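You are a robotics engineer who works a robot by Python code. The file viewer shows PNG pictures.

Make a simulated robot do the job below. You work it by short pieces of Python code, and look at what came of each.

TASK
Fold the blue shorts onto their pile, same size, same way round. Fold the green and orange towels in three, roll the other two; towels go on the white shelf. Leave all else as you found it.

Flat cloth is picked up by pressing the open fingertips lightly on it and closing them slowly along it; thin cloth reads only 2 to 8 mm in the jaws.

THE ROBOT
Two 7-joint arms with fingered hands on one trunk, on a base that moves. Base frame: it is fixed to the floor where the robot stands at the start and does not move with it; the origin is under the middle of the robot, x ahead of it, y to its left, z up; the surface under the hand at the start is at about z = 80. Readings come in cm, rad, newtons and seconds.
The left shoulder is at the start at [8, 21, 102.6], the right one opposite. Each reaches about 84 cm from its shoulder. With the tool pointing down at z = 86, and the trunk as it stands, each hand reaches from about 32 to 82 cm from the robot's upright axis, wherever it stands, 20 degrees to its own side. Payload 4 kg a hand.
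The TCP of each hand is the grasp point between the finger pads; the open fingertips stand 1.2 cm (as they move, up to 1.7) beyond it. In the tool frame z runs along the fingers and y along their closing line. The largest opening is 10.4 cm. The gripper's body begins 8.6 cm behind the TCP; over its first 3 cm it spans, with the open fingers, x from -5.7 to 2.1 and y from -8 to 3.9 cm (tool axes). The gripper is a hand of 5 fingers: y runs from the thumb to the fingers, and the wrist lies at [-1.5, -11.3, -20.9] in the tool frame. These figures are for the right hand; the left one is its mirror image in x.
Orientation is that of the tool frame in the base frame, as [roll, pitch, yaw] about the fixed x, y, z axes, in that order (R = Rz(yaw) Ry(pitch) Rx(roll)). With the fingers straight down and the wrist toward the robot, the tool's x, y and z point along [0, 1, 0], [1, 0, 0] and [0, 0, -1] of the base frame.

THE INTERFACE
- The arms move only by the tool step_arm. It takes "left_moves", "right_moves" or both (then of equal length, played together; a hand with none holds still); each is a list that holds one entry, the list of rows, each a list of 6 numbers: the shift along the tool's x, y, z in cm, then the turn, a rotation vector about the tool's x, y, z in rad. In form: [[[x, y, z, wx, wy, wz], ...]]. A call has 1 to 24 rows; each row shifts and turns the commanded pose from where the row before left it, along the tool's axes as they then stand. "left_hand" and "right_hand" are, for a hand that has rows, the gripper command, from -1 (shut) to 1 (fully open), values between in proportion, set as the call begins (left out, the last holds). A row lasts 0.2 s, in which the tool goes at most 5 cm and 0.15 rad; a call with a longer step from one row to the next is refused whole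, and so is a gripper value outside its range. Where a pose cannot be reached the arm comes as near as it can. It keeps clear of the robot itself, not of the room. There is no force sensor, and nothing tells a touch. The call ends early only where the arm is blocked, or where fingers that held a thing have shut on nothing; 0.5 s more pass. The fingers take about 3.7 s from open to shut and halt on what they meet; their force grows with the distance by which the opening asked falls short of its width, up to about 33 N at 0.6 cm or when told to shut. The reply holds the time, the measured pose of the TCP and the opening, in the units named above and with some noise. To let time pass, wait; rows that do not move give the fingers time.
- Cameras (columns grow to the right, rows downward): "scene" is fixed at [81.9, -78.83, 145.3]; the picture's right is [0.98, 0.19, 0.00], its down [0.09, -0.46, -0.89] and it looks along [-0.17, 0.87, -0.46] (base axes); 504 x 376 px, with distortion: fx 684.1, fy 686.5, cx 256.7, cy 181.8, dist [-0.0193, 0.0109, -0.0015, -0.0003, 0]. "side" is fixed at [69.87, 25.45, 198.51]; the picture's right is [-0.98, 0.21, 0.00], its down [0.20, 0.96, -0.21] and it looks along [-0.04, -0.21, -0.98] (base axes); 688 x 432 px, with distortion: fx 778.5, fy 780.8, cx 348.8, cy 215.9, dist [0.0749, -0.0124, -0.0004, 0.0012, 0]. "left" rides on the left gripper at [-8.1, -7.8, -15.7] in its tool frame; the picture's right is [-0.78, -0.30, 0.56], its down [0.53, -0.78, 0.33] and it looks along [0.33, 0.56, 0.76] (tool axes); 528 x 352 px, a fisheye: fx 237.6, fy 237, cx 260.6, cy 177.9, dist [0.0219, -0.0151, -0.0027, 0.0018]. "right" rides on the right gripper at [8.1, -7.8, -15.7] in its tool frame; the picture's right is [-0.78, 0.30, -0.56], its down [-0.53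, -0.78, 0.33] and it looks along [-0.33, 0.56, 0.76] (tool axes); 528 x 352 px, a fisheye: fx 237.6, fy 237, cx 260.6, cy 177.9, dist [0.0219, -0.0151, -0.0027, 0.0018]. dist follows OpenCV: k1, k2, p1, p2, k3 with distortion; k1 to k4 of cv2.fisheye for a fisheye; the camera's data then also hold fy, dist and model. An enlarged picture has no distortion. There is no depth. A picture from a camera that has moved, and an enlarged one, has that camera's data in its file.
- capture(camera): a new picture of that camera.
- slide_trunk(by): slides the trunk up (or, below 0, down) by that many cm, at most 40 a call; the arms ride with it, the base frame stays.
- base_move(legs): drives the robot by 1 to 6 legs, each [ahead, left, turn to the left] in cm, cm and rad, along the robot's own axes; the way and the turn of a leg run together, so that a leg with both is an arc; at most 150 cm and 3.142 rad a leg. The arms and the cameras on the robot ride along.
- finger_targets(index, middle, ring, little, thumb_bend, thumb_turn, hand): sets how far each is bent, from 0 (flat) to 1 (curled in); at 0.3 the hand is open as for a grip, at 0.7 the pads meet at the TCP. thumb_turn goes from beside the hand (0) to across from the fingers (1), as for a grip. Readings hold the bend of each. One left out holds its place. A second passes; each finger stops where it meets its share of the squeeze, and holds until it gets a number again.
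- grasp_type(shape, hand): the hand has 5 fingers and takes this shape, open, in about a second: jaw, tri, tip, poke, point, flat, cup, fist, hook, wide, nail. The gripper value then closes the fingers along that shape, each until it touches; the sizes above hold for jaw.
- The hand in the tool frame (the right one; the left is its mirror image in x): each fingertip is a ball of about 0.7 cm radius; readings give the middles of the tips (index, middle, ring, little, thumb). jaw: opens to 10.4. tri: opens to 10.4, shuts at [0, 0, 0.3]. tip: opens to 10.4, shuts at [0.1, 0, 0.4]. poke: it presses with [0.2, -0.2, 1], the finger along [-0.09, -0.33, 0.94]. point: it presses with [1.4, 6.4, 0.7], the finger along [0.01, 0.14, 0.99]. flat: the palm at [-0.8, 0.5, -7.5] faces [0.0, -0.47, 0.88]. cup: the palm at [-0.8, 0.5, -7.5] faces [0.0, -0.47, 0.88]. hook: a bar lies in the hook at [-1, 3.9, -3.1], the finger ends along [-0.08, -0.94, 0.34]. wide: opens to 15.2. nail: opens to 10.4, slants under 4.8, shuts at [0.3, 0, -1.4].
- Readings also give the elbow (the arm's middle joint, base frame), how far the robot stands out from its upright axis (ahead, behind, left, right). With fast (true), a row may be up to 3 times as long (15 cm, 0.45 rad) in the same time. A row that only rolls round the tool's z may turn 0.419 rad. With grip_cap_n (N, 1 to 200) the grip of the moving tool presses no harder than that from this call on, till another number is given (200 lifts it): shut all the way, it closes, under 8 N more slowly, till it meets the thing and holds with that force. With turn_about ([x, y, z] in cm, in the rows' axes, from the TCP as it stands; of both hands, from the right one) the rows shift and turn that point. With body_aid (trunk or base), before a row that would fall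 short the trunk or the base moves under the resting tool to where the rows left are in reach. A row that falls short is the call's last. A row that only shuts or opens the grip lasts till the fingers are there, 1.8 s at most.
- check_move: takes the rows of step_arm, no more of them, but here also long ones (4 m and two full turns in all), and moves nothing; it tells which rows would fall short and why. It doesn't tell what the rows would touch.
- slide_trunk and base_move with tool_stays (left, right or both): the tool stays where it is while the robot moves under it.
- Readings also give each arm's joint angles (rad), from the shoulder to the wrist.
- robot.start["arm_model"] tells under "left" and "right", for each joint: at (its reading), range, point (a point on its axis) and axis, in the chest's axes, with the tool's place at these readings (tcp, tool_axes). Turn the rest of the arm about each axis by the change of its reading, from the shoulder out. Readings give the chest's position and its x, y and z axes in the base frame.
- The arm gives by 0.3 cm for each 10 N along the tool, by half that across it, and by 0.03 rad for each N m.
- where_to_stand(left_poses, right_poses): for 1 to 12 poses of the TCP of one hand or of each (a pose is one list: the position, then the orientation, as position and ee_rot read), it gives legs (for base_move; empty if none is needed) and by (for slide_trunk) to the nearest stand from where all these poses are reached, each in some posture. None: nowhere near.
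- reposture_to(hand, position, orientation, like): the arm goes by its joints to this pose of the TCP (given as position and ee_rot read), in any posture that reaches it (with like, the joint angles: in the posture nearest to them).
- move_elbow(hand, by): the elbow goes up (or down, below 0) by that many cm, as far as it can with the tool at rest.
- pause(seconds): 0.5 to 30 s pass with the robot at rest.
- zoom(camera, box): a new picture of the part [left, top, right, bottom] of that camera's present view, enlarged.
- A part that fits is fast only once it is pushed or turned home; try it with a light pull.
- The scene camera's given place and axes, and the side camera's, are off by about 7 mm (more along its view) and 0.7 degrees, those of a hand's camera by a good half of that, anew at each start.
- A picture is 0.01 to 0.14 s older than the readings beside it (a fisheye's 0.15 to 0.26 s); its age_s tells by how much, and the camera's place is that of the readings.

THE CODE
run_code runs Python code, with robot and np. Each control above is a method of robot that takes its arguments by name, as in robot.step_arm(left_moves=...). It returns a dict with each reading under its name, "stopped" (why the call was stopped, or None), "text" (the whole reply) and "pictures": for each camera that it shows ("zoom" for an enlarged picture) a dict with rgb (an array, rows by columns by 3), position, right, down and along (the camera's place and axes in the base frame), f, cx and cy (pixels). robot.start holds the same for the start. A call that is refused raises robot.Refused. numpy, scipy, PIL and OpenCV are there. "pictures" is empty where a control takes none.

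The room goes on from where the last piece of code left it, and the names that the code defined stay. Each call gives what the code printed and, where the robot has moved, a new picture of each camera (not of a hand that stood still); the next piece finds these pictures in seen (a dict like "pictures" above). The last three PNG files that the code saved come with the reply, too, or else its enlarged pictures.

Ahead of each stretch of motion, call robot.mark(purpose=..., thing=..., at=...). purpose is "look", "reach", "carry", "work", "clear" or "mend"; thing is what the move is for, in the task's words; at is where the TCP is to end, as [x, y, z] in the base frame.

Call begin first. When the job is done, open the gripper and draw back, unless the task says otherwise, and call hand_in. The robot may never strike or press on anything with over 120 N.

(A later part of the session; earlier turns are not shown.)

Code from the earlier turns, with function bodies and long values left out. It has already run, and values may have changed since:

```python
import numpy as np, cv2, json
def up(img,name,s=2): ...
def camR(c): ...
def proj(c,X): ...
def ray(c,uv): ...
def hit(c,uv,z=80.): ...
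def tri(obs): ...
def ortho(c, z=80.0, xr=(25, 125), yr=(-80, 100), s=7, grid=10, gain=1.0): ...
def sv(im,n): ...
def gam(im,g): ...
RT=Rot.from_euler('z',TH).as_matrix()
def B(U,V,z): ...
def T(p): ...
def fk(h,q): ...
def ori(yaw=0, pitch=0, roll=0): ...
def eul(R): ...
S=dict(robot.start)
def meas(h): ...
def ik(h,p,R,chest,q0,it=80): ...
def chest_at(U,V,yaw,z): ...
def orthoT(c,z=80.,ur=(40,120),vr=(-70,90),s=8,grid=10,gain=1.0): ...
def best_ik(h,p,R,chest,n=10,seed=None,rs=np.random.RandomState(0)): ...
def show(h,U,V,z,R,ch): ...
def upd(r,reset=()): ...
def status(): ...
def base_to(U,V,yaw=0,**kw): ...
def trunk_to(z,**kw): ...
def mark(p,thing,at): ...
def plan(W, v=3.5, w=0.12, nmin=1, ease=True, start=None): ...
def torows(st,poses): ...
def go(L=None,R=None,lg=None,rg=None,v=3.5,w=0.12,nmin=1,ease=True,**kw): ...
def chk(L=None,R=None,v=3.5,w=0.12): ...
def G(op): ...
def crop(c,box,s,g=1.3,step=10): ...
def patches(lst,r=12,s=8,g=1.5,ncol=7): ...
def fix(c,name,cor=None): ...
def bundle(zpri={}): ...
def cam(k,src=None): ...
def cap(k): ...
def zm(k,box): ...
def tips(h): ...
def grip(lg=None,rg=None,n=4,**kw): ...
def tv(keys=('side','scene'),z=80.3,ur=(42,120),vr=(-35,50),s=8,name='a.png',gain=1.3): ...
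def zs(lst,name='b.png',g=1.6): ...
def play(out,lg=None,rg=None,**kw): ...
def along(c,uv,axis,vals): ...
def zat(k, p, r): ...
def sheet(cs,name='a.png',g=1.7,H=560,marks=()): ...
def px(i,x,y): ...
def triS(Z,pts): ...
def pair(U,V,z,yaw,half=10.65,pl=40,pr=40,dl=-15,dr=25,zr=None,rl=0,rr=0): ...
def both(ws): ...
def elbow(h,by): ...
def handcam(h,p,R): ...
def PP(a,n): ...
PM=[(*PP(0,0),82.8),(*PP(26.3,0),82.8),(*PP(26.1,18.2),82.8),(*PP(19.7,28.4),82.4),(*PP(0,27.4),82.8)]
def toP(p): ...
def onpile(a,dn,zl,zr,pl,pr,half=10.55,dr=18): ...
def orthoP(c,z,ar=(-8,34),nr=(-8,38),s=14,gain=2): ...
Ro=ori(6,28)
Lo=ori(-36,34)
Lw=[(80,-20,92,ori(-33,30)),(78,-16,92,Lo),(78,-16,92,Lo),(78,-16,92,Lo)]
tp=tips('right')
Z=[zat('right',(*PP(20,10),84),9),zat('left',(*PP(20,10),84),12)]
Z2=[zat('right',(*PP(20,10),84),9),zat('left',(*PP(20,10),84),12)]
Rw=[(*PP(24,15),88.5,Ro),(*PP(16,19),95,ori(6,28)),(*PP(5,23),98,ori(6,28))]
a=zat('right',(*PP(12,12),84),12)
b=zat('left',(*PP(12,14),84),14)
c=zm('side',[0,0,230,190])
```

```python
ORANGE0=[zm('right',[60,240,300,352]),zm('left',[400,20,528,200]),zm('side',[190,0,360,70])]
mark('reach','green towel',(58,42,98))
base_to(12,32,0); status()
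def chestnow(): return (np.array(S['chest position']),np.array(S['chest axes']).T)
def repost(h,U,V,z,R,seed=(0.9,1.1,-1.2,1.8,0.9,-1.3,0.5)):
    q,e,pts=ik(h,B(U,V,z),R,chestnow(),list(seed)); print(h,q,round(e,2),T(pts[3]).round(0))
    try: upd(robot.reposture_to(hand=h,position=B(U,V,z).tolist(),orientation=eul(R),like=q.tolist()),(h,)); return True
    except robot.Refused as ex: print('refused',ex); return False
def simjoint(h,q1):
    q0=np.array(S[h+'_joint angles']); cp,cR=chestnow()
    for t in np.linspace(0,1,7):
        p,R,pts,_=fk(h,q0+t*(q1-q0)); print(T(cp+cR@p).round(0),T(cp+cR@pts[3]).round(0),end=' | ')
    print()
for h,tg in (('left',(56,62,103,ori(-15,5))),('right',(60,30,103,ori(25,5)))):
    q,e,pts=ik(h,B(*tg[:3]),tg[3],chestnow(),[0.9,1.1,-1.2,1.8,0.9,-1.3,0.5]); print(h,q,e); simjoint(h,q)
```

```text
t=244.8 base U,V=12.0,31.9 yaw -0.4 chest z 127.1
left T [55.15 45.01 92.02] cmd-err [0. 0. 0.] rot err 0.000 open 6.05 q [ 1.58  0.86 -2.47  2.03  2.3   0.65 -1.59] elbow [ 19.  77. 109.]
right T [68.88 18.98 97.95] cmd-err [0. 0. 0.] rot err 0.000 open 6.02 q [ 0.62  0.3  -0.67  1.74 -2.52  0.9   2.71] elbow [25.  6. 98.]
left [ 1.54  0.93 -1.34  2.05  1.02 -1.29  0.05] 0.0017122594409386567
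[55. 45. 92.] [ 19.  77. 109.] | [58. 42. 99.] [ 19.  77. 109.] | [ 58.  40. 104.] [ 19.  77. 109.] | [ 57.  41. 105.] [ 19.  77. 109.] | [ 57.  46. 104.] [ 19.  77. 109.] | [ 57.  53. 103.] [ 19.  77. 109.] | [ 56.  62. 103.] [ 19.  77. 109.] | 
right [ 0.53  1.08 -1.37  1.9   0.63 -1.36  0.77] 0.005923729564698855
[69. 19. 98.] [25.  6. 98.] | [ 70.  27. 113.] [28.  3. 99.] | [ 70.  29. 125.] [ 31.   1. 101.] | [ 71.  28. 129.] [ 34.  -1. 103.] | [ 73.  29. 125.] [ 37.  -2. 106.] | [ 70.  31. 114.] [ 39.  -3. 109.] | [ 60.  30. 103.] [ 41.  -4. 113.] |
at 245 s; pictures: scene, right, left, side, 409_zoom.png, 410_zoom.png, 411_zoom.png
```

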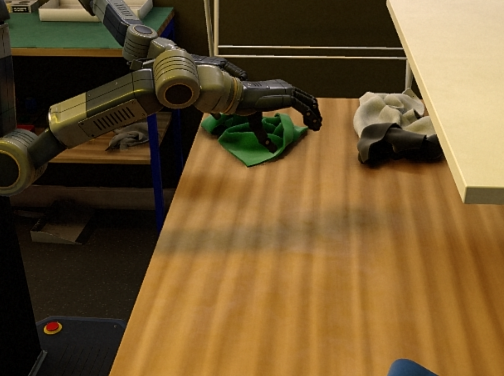

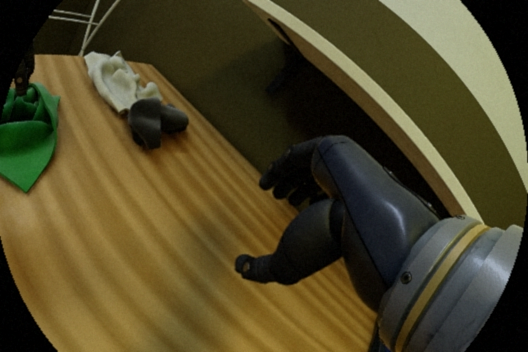

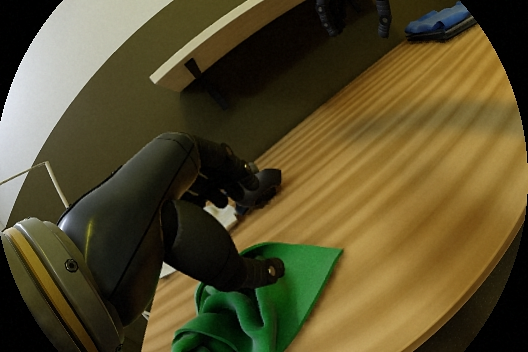

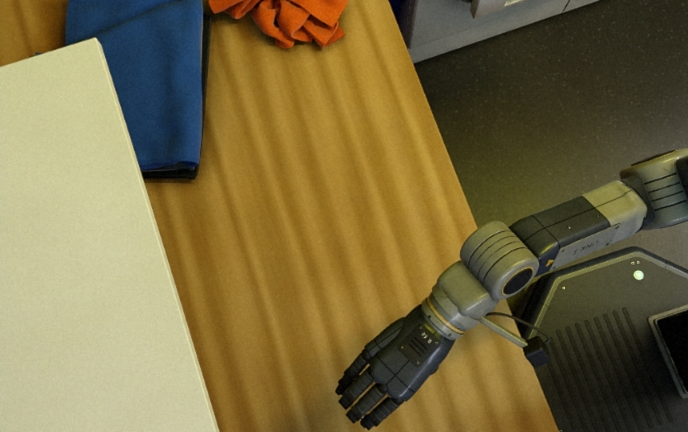

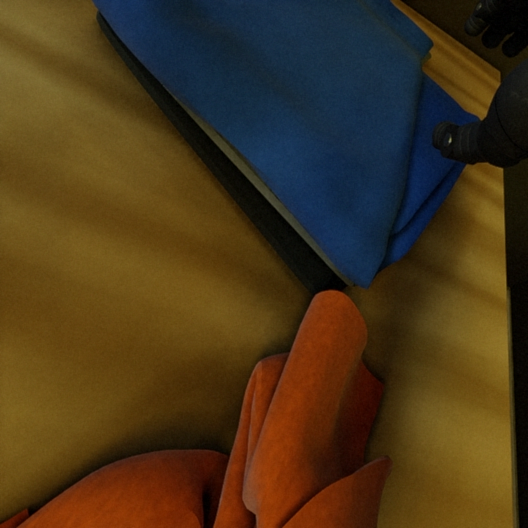

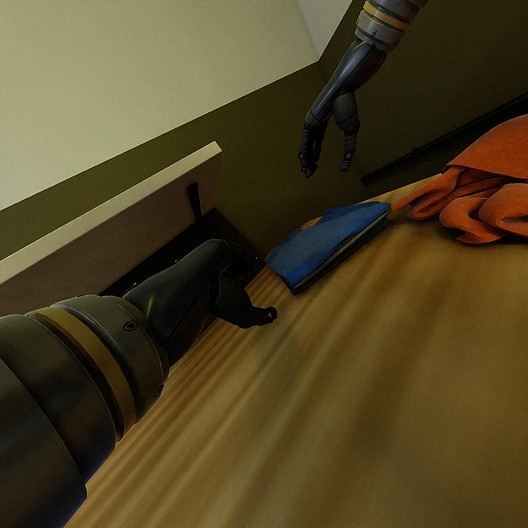

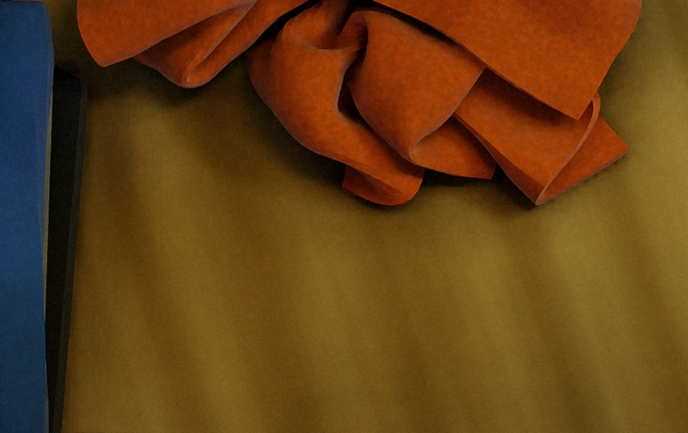

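```python
for h,tg,sd in (('left',(57,68,105,ori(-10,5)),[1.5,0.9,-1.3,2,1.0,-1.3,0.0]),('right',(59,33,98,ori(65,0)),[0.6,1.1,-1.3,1.6,1.4,-1.3,-0.5])):
    q,e,pts=ik(h,B(*tg[:3]),tg[3],chestnow(),sd); simjoint(h,q)
    repost(h,*tg,seed=sd)
status()
Z=[zat('left',(58,58,83),20),zat('right',(58,56,83),18),zat('scene',(58,60,83),18)]; sheet(Z,g=1.6)
```

```text
[55. 45. 92.] [ 19.  77. 109.] | [59. 43. 99.] [ 19.  77. 109.] | [ 59.  43. 103.] [ 18.  77. 109.] | [ 59.  45. 104.] [ 18.  77. 109.] | [ 60.  50. 104.] [ 19.  77. 109.] | [ 59.  58. 104.] [ 19.  77. 110.] | [ 57.  68. 105.] [ 19.  77. 110.] | 
left [ 1.55  0.97 -1.2   1.93  1.09 -1.34 -0.02] 0.01 [ 19.  77. 110.]
[69. 19. 98.] [25.  6. 98.] | [ 71.  27. 111.] [28.  3. 99.] | [ 72.  29. 121.] [ 31.   1. 101.] | [ 75.  29. 123.] [ 34.  -0. 103.] | [ 76.  30. 116.] [ 37.  -2. 106.] | [ 71.  33. 105.] [ 39.  -3. 109.] | [59. 33. 98.] [ 41.  -3. 112.] | 
right [ 0.5   1.05 -1.36  1.62  1.14 -1.14 -0.14] 0.0 [ 41.  -3. 112.]
t=253.9 base U,V=12.0,32.0 yaw -0.4 chest z 127.0
left T [ 56.99  67.95 105.01] cmd-err [-0.   -0.01 -0.02] rot err 0.000 open 6.08 q [ 1.54  0.94 -1.16  1.94  1.07 -1.38 -0.04] elbow [ 19.  77. 109.]
right T [59.   33.06 98.  ] cmd-err [0. 0. 0.] rot err 0.000 open 6.05 q [ 0.5   1.01 -1.32  1.64  1.1  -1.18 -0.15] elbow [ 41.  -3. 111.]
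at 254 s; pictures: scene, right, left, side, a.png
```

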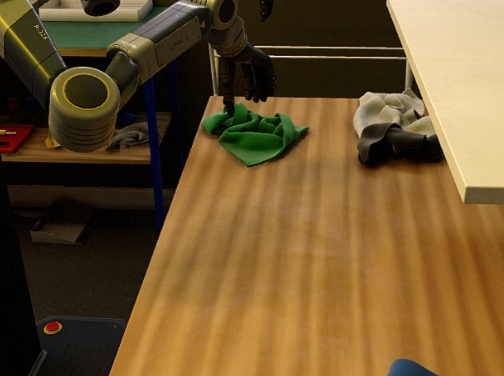

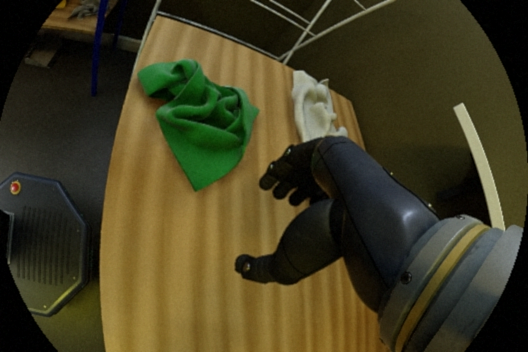

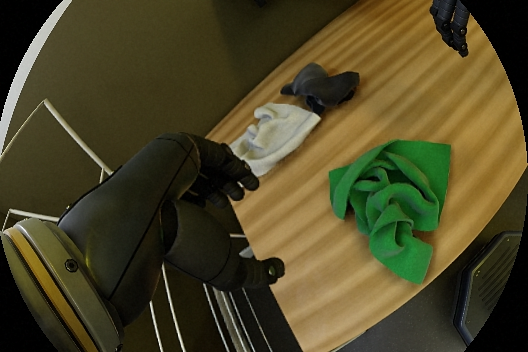

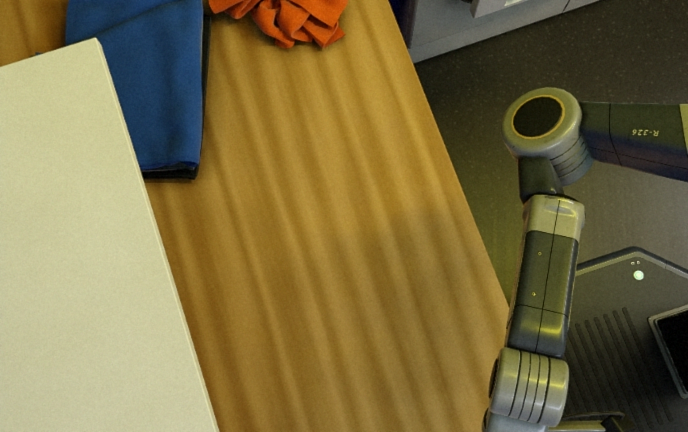

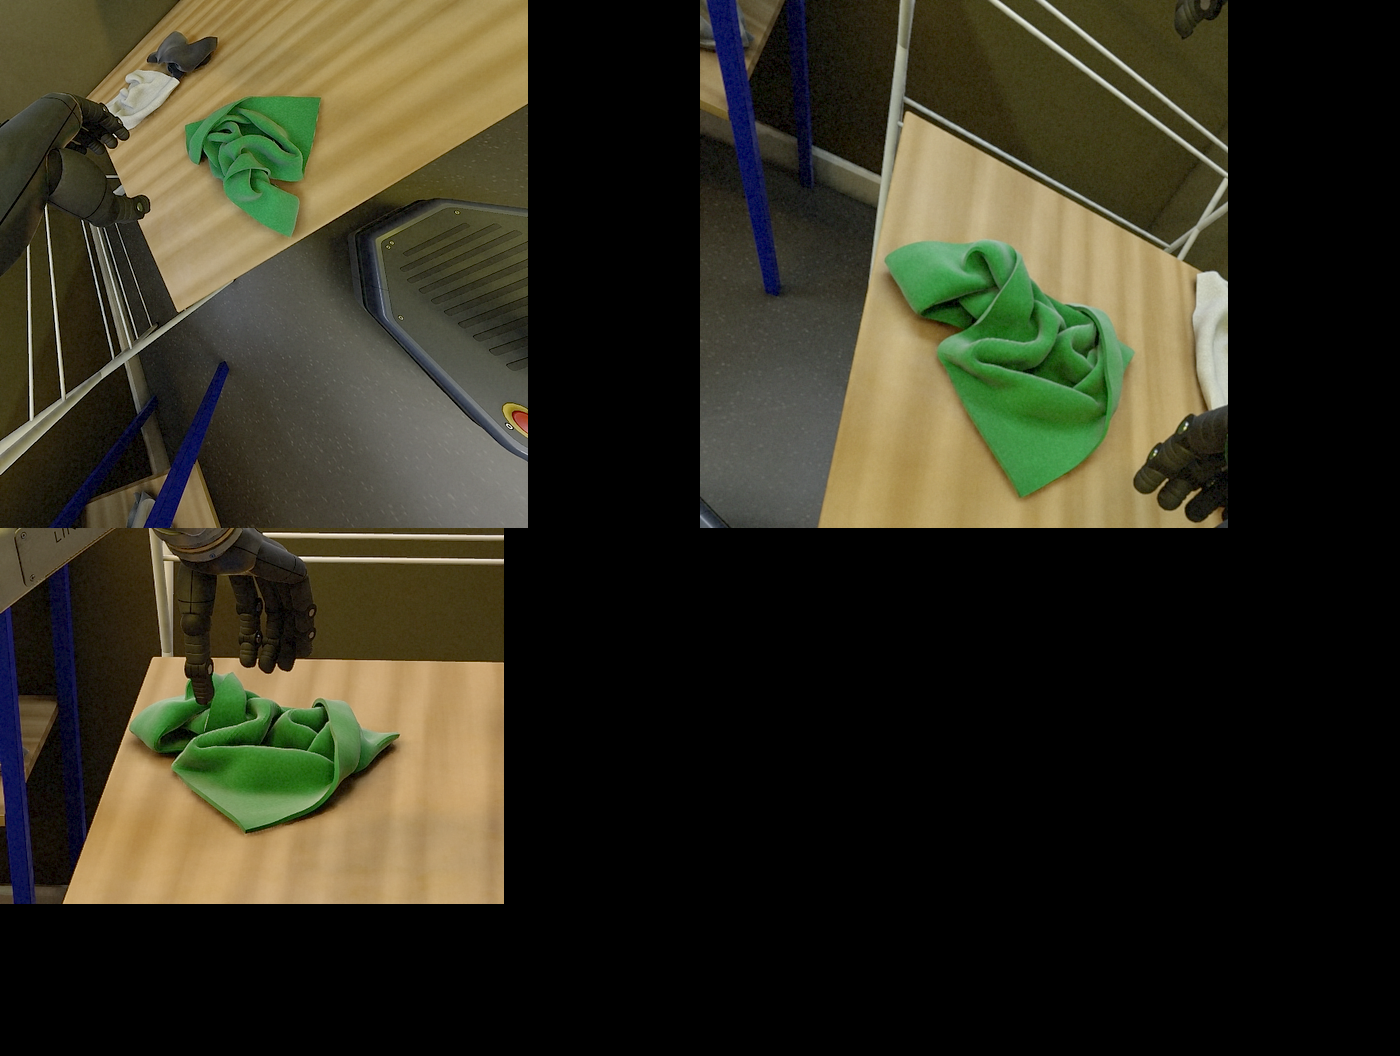

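```python
Z=[zm('left',[325,135,460,290]),zm('right',[130,50,270,195])]
sv(np.hstack([cv2.resize(gam(c['rgb'],1.5),None,fx=1.35,fy=1.35,interpolation=cv2.INTER_CUBIC) for c in Z]),'a.png')
sv(np.hstack([orthoT(c,82,(42,78),(36,72),s=19,grid=5,gain=1.5) for c in Z]),'b.png')
WG=[zm('left',[225,55,365,185]),zm('scene',[345,85,450,175])]; sheet(WG,'c.png',g=1.6)
```

```text
at 254 s; pictures: a.png, b.png, c.png
```

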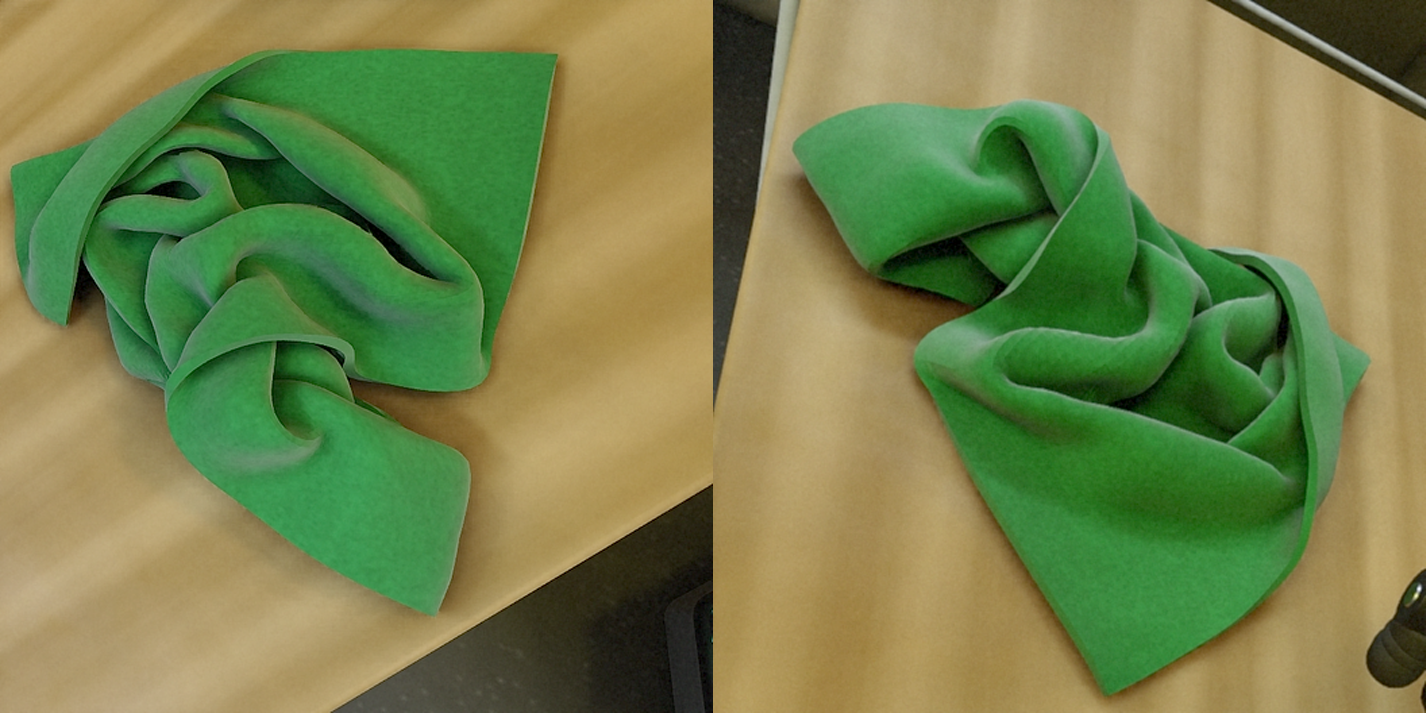

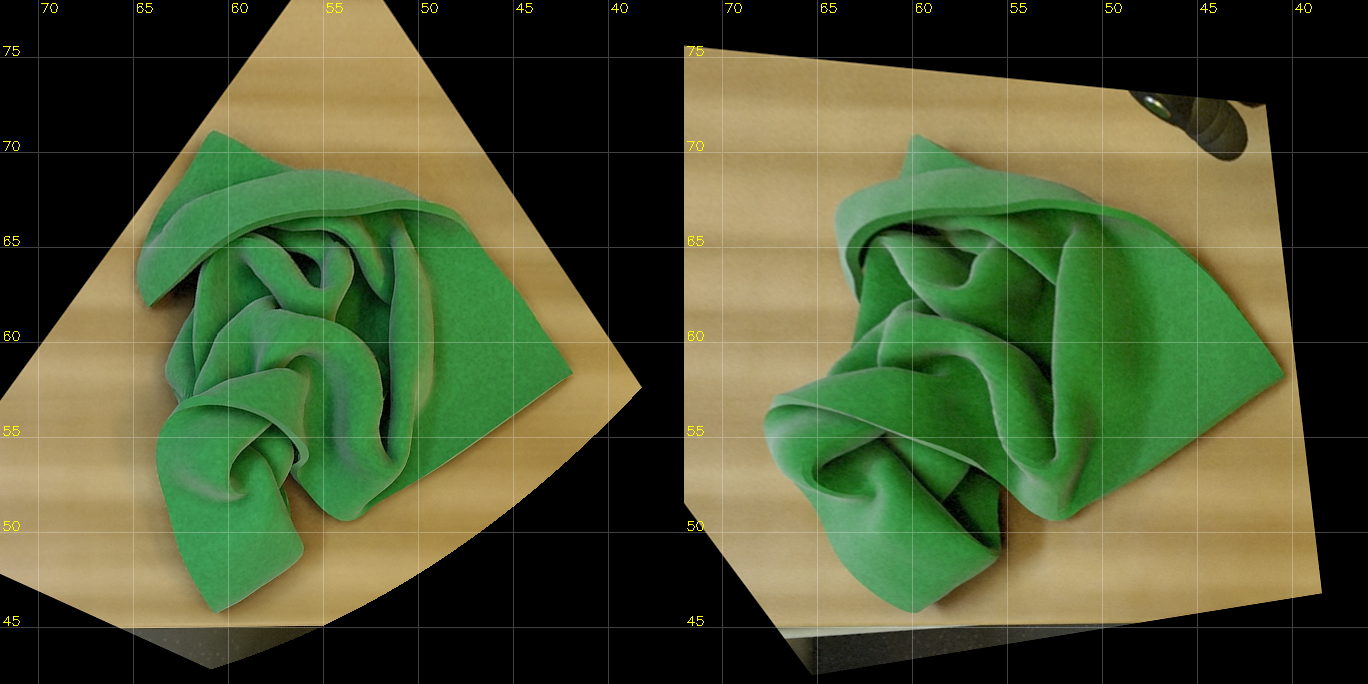

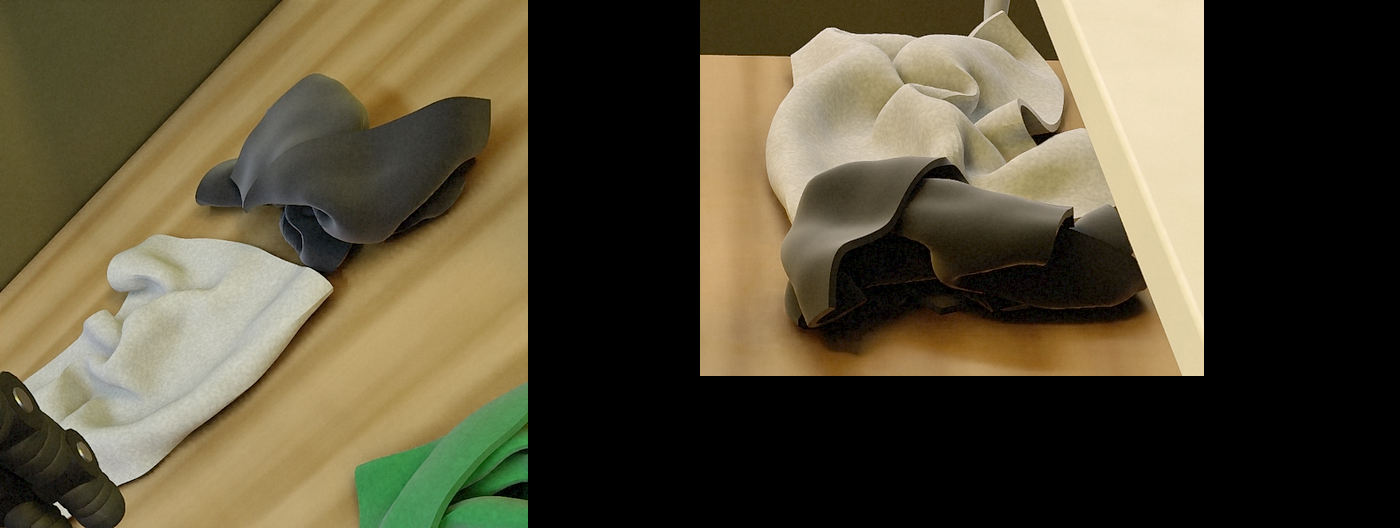

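```python
Z0=Z
print(T(tri([(Z[0],(557/1.35,54/1.35)),(Z[1],((1108-713)/1.35,696/1.35))])[0]), T(tri([(Z[0],(10/1.35,170/1.35)),(Z[1],((1370-713)/1.35,358/1.35))])[0]))
mark('reach','green towel',(59.1,43.4,81.1))
Ro=ori(84,4)
Rw=[(59,42,89,ori(80,3)),(59.1,43.4,84.5,Ro),(59.1,43.4,81.1,Ro)]
chk(R=Rw); go(R=Rw,rg=G(4.6),v=2.5); status(); print(tips('right'))
a=zm('right',[190,150,330,290])
grip(None,-1,2,grip_cap_n=20); print(S['right_fingertips'],S['right_opening'])
b=zm('right',[190,150,330,290]); sheet([a,b],g=1.8)
```

```text
[58.9  40.98 80.26] [71.77 61.01 80.83]
8 rows; every row is in reach
t=256.4 base U,V=12.0,32.0 yaw -0.4 chest z 127.0
left T [ 56.92  67.97 105.03] cmd-err [-0.07  0.01  0.  ] rot err 0.001 open 6.08 q [ 1.53  0.94 -1.16  1.94  1.07 -1.38 -0.04] elbow [ 19.  77. 109.]
right T [59.07 43.37 81.36] cmd-err [-0.03 -0.03  0.26] rot err 0.004 open 4.68 q [ 0.09  0.83 -1.31  1.    1.35 -0.81 -0.85] elbow [ 41.   7. 106.]
[[58.79 46.52 81.23]
 [60.49 46.24 81.15]
 [62.05 46.13 81.57]
 [63.66 46.15 82.82]
 [58.76 40.18 80.91]]
[[0.55, 0.51, 0.52], [-0.92, 0.16, 0.42], [-2.81, 0.01, 0.06], [-4.32, 0.17, -1.24], [-0.01, -1.37, 0.48]] 0.0
at 260 s; pictures: scene, right, side, a.png
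```

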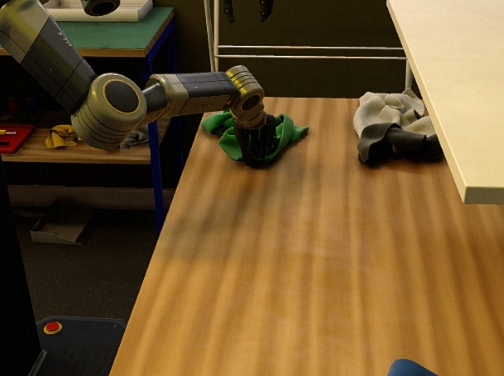

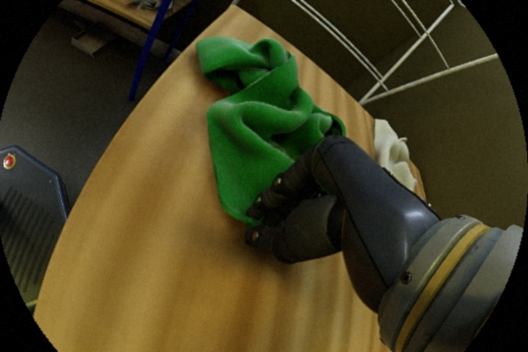

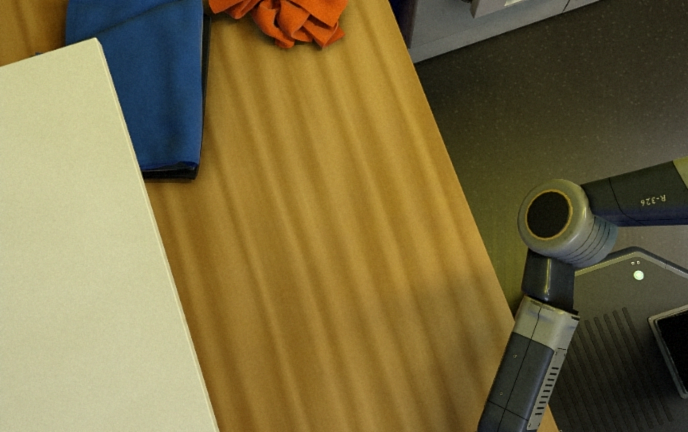

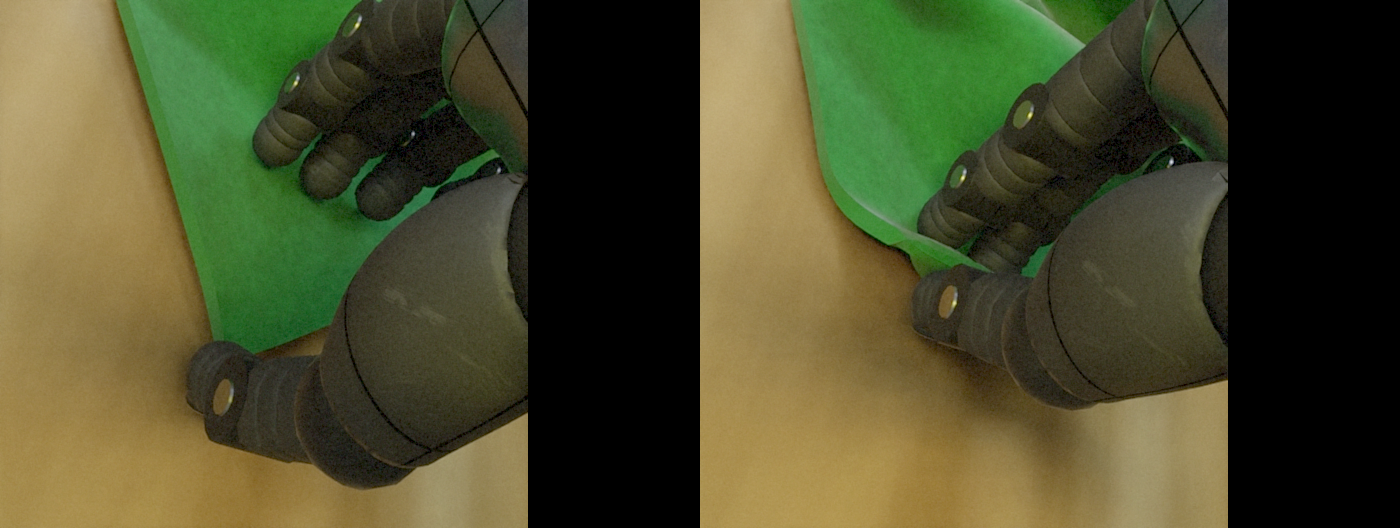

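```python
mark('carry','green towel',(60,27,141))
Rw=[(59,44,92,ori(80,8)),(59.5,40,110,ori(65,18)),(60,28,128,ori(45,25))]
Lw=[(57,68,105,ori(-12,7)),(57,64,104,ori(-22,18)),(56,56,103,ori(-35,30))]
chk(Lw,Rw); go(Lw,Rw,lg=G(8),v=3.5); trunk_to(140); status()
Z=[zm('scene',[170,0,370,260]),zat('left',(60,28,110),30),zat('right',(60,28,115),16),zat('side',(60,28,125),15)]; sheet(Z,g=1.6)
```

```text
17 rows; every row is in reach
t=266.4 base U,V=12.0,32.0 yaw -0.4 chest z 140.0
left T [ 56.    56.01 115.85] cmd-err [0. 0. 0.] rot err 0.000 open 8.15 q [ 1.7   0.26 -1.14  2.04  1.21 -1.38 -0.84] elbow [ 17.  59. 111.]
right T [ 60.04  27.92 140.85] cmd-err [0. 0. 0.] rot err 0.000 open 0.0 q [ 0.61  1.4  -0.78  1.91  1.26 -1.36  0.33] elbow [ 43.  -7. 134.]
at 268 s; pictures: scene, right, left, side, a.png
```

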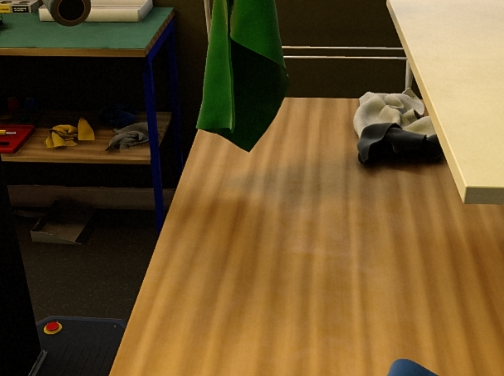

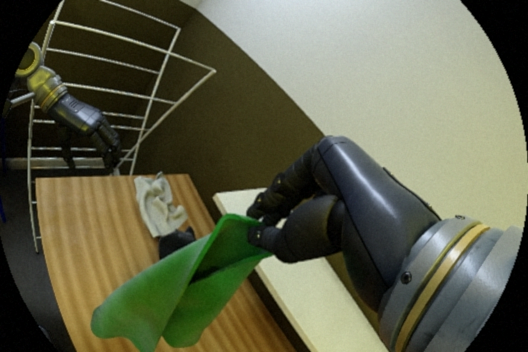

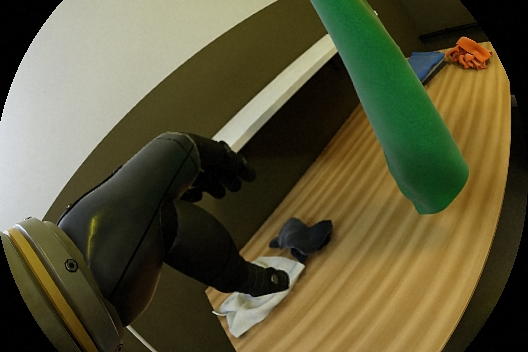

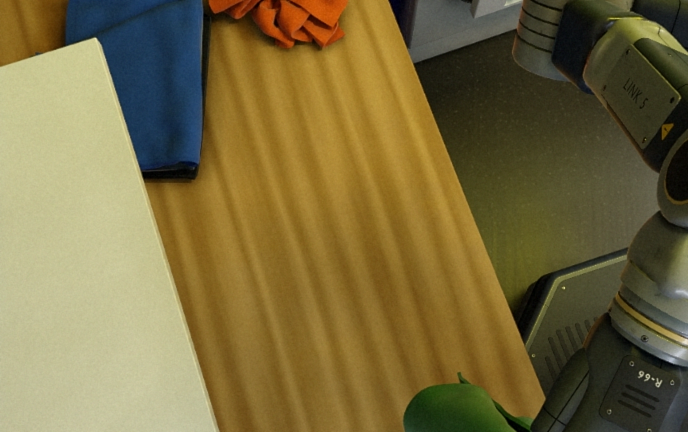

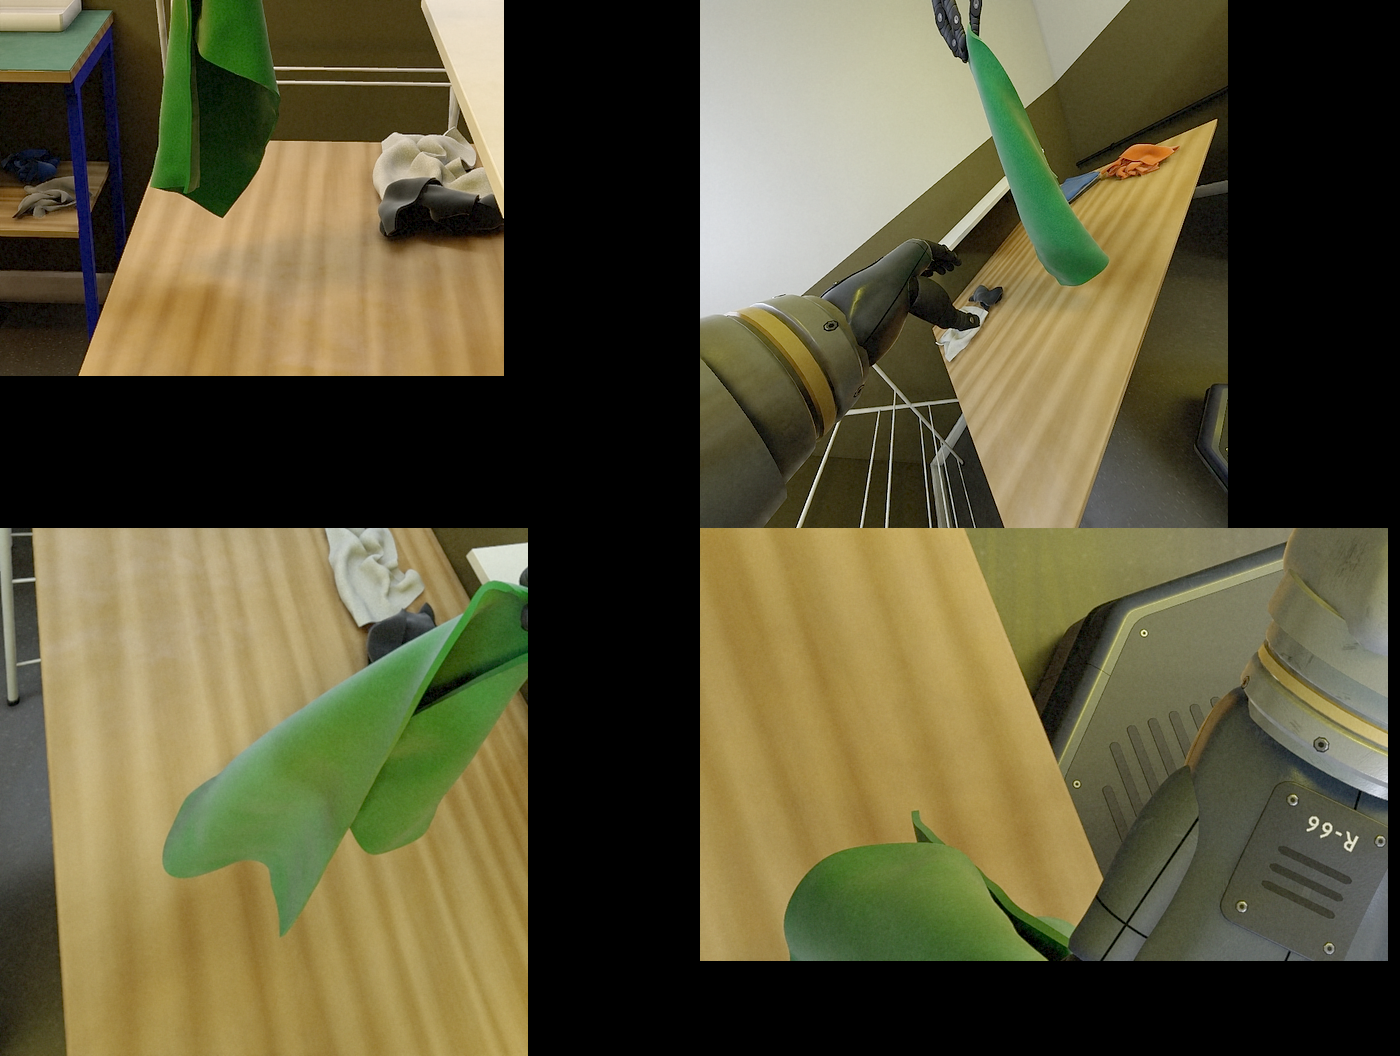

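```python
print('long corner',triS(Z,{0:(195,193),2:(283,936),3:(915,811)}))
print('lowest',triS(Z,{0:(222,217),1:(1070,286)}))
print('short corner',along(Z[0],(201,52),1,[18,21,24,27]))
Z2=[zm('scene',[190,0,300,90]),zm('right',[90,200,290,352]),zm('side',[395,355,545,432])]; sheet(Z2,g=2.2)
```

```text
long corner (array([58. , 19.2, 97.5]), [0.55, 0.75, 0.29])
lowest (array([59.1, 34.2, 87.1]), [1.22, 1.22])
short corner [[ 59.7  18.  115.2]
 [ 59.4  21.  114.3]
 [ 59.   24.  113.5]
 [ 58.7  27.  112.6]]
at 271 s; pictures: a.png
```

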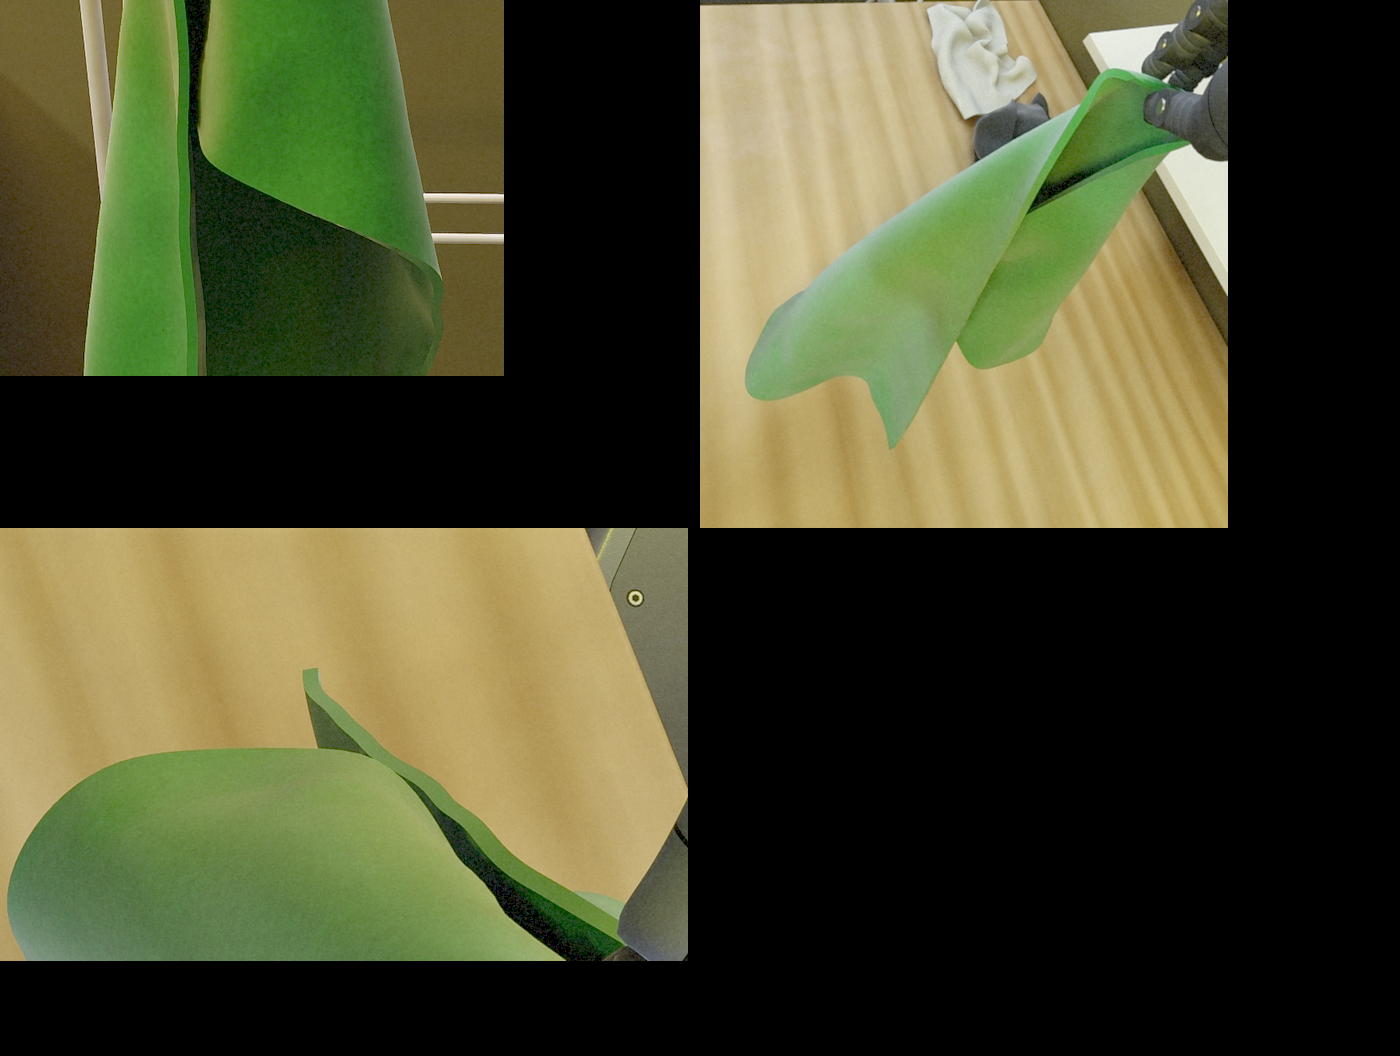

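```python
def frame(z,y):
    z=np.array(z,float); z/=np.linalg.norm(z); y=np.array(y,float); y=y-z*(y@z); y/=np.linalg.norm(y); return RT@np.c_[np.cross(y,z),y,z]
def hd(az,el=0): a,e=np.radians([az,el]); return np.array([np.cos(a)*np.cos(e),np.sin(a)*np.cos(e),np.sin(e)])
for U,Vv,yaw,p in ((66,20,-25,35),(68,20,-35,35),(68,18,-45,30),(70,16,-55,25)):
    print(U,Vv,yaw,p,end=' '); chk(R=[(U,Vv,141,ori(yaw,p))])
    rot=yaw-45; a=np.radians(rot); off=np.array([[np.cos(a),-np.sin(a)],[np.sin(a),np.cos(a)]])@np.array([-2,-8.7]); C=np.r_[np.array([U,Vv])+off,97.5]
    az=90+rot
    for el in (0,-20):
        Rl=frame(hd(az,el),hd(az-90)); print('   left',C.round(0),az,el,end=' '); chk(L=[(C[0]-8,C[1]+12,105,frame(hd(az-15,-30),hd(az-90,20))),(*C,Rl)])
```

```text
66 20 -25 35 12 rows; every row is in reach
   left [57. 19. 98.] 20 0 16 rows; every row is in reach
   left [57. 19. 98.] 20 -20 15 rows; left hand would fall short: row 13 (row 13: the arm would meet the robot's body; short by 3.6 cm and 0.087 rad; another posture of the arm reaches the last pose; with body_aid the robot looks for a place from which the rows are in reach)
68 20 -35 35 14 rows; every row is in reach
   left [59. 20. 98.] 10 0 16 rows; every row is in reach
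   left [59. 20. 98.] 10 -20 15 rows; every row is in reach
68 18 -45 30 15 rows; every row is in reach
   left [59. 20. 98.] 0 0 16 rows; left hand would fall short: row 12, 13, 14, 15, 16 (row 12: joint 7 at its end (1 is at the shoulder); short by 1.2 cm and 0.052 rad; another posture of the arm reaches the last pose; with body_aid the robot looks for a place from which the rows are in reach)
   left [59. 20. 98.] 0 -20 15 rows; every row is in reach
70 16 -55 25 17 rows; every row is in reach
   left [62. 19. 98.] -10 0 17 rows; left hand would fall short: row 14, 15, 16, 17 (row 14: joint 7 at its end (1 is at the shoulder); short by 2.6 cm and 0.105 rad; another posture of the arm reaches the last pose; with body_aid the robot looks for a place from which the rows are in reach)
   left [62. 19. 98.] -10 -20 16 rows; every row is in reach
at 271 s; pictures: scene, side
```

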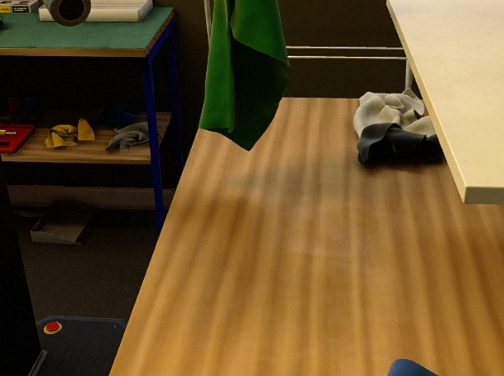

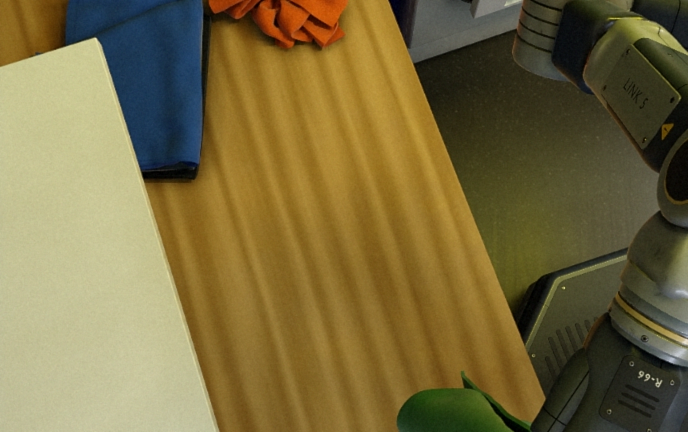

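```python
mark('reach','green towel',(60,20,99.5))
Rl=frame(hd(8,-18),hd(-82))
Rw=[(64,24,141.5,ori(5,30)),(68,20,142,ori(-35,35)),(68,20,142,ori(-35,35))]
Lw=[(53,45,110,ori(-45,25,10)),(50,28,104,frame(hd(-2,-28),hd(-85,15))),(50,20,103,Rl)]
chk(Lw,Rw); go(Lw,Rw,v=2.2,w=0.07); upd(robot.pause(seconds=1.5)); status()
Z=[zat('scene',(64,20,101),16),zat('left',(60,20,101),10),zat('right',(62,20,105),12),zat('side',(62,20,105),12)]; sheet(Z,g=1.8)
```

```text
18 rows; left hand would fall short: row 18 (row 18: the arm would meet the robot's body; short by 1.4 cm and 0.052 rad; another posture of the arm reaches the last pose; with body_aid the robot looks for a place from which the rows are in reach)
SHORT/STOP clock: 279.7
left_position: [46.43, 36.75, 104.78]
left_ee_rot: [2.644, -0.876, 0.696]
left_opening: 8.15
left_shape: jaw
left_bend: [0.39, 0.39, 0.39, 0.4, 0.38, 0.99]
left_fingertips: [[-0.56, 4.69, 0.43], [1.14, 4.68, 0.38], [2.78, 4.8, 0.14], [4.34, 4.8, -1.35], [0.0, -4.81, 0.29]]
left_joint angles: [1.314, -1.145, -0.59, 1.963, 0.833, -1.208, -3.014]
left_elbow: [8.6, 27.3, 129.2]
left hand out of reach, approached as far as the arm can: row 7 (row 7: the arm would meet the robot's body; short by 0.6 cm and 0.017 rad)
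right_position: [65.02, 27.95, 142.06]
right_ee_rot: [2.539, 0.01, 1.1
extra: {'left hand out of reach, approached as far as the arm can': "row 7 (row 7: the arm would meet the robot's body; short by 0.6 cm and 0.017 rad)"}
t=281.4 base U,V=12.0,32.0 yaw -0.4 chest z 140.1
left T [ 50.41  31.06 104.78] cmd-err [0. 0. 0.] rot err 0.001 open 8.15 q [ 1.31 -1.14 -0.59  1.96  0.83 -1.21 -3.01] elbow [ 12.  26. 129.]
right T [ 67.84  20.15 142.06] cmd-err [0. 0. 0.] rot err 0.000 open 0.0 q [-0.7   1.09  0.15  1.7  -1.12 -1.62  0.26] elbow [ 39.  27. 124.]
at 283 s; pictures: scene, right, left, side, a.png
```

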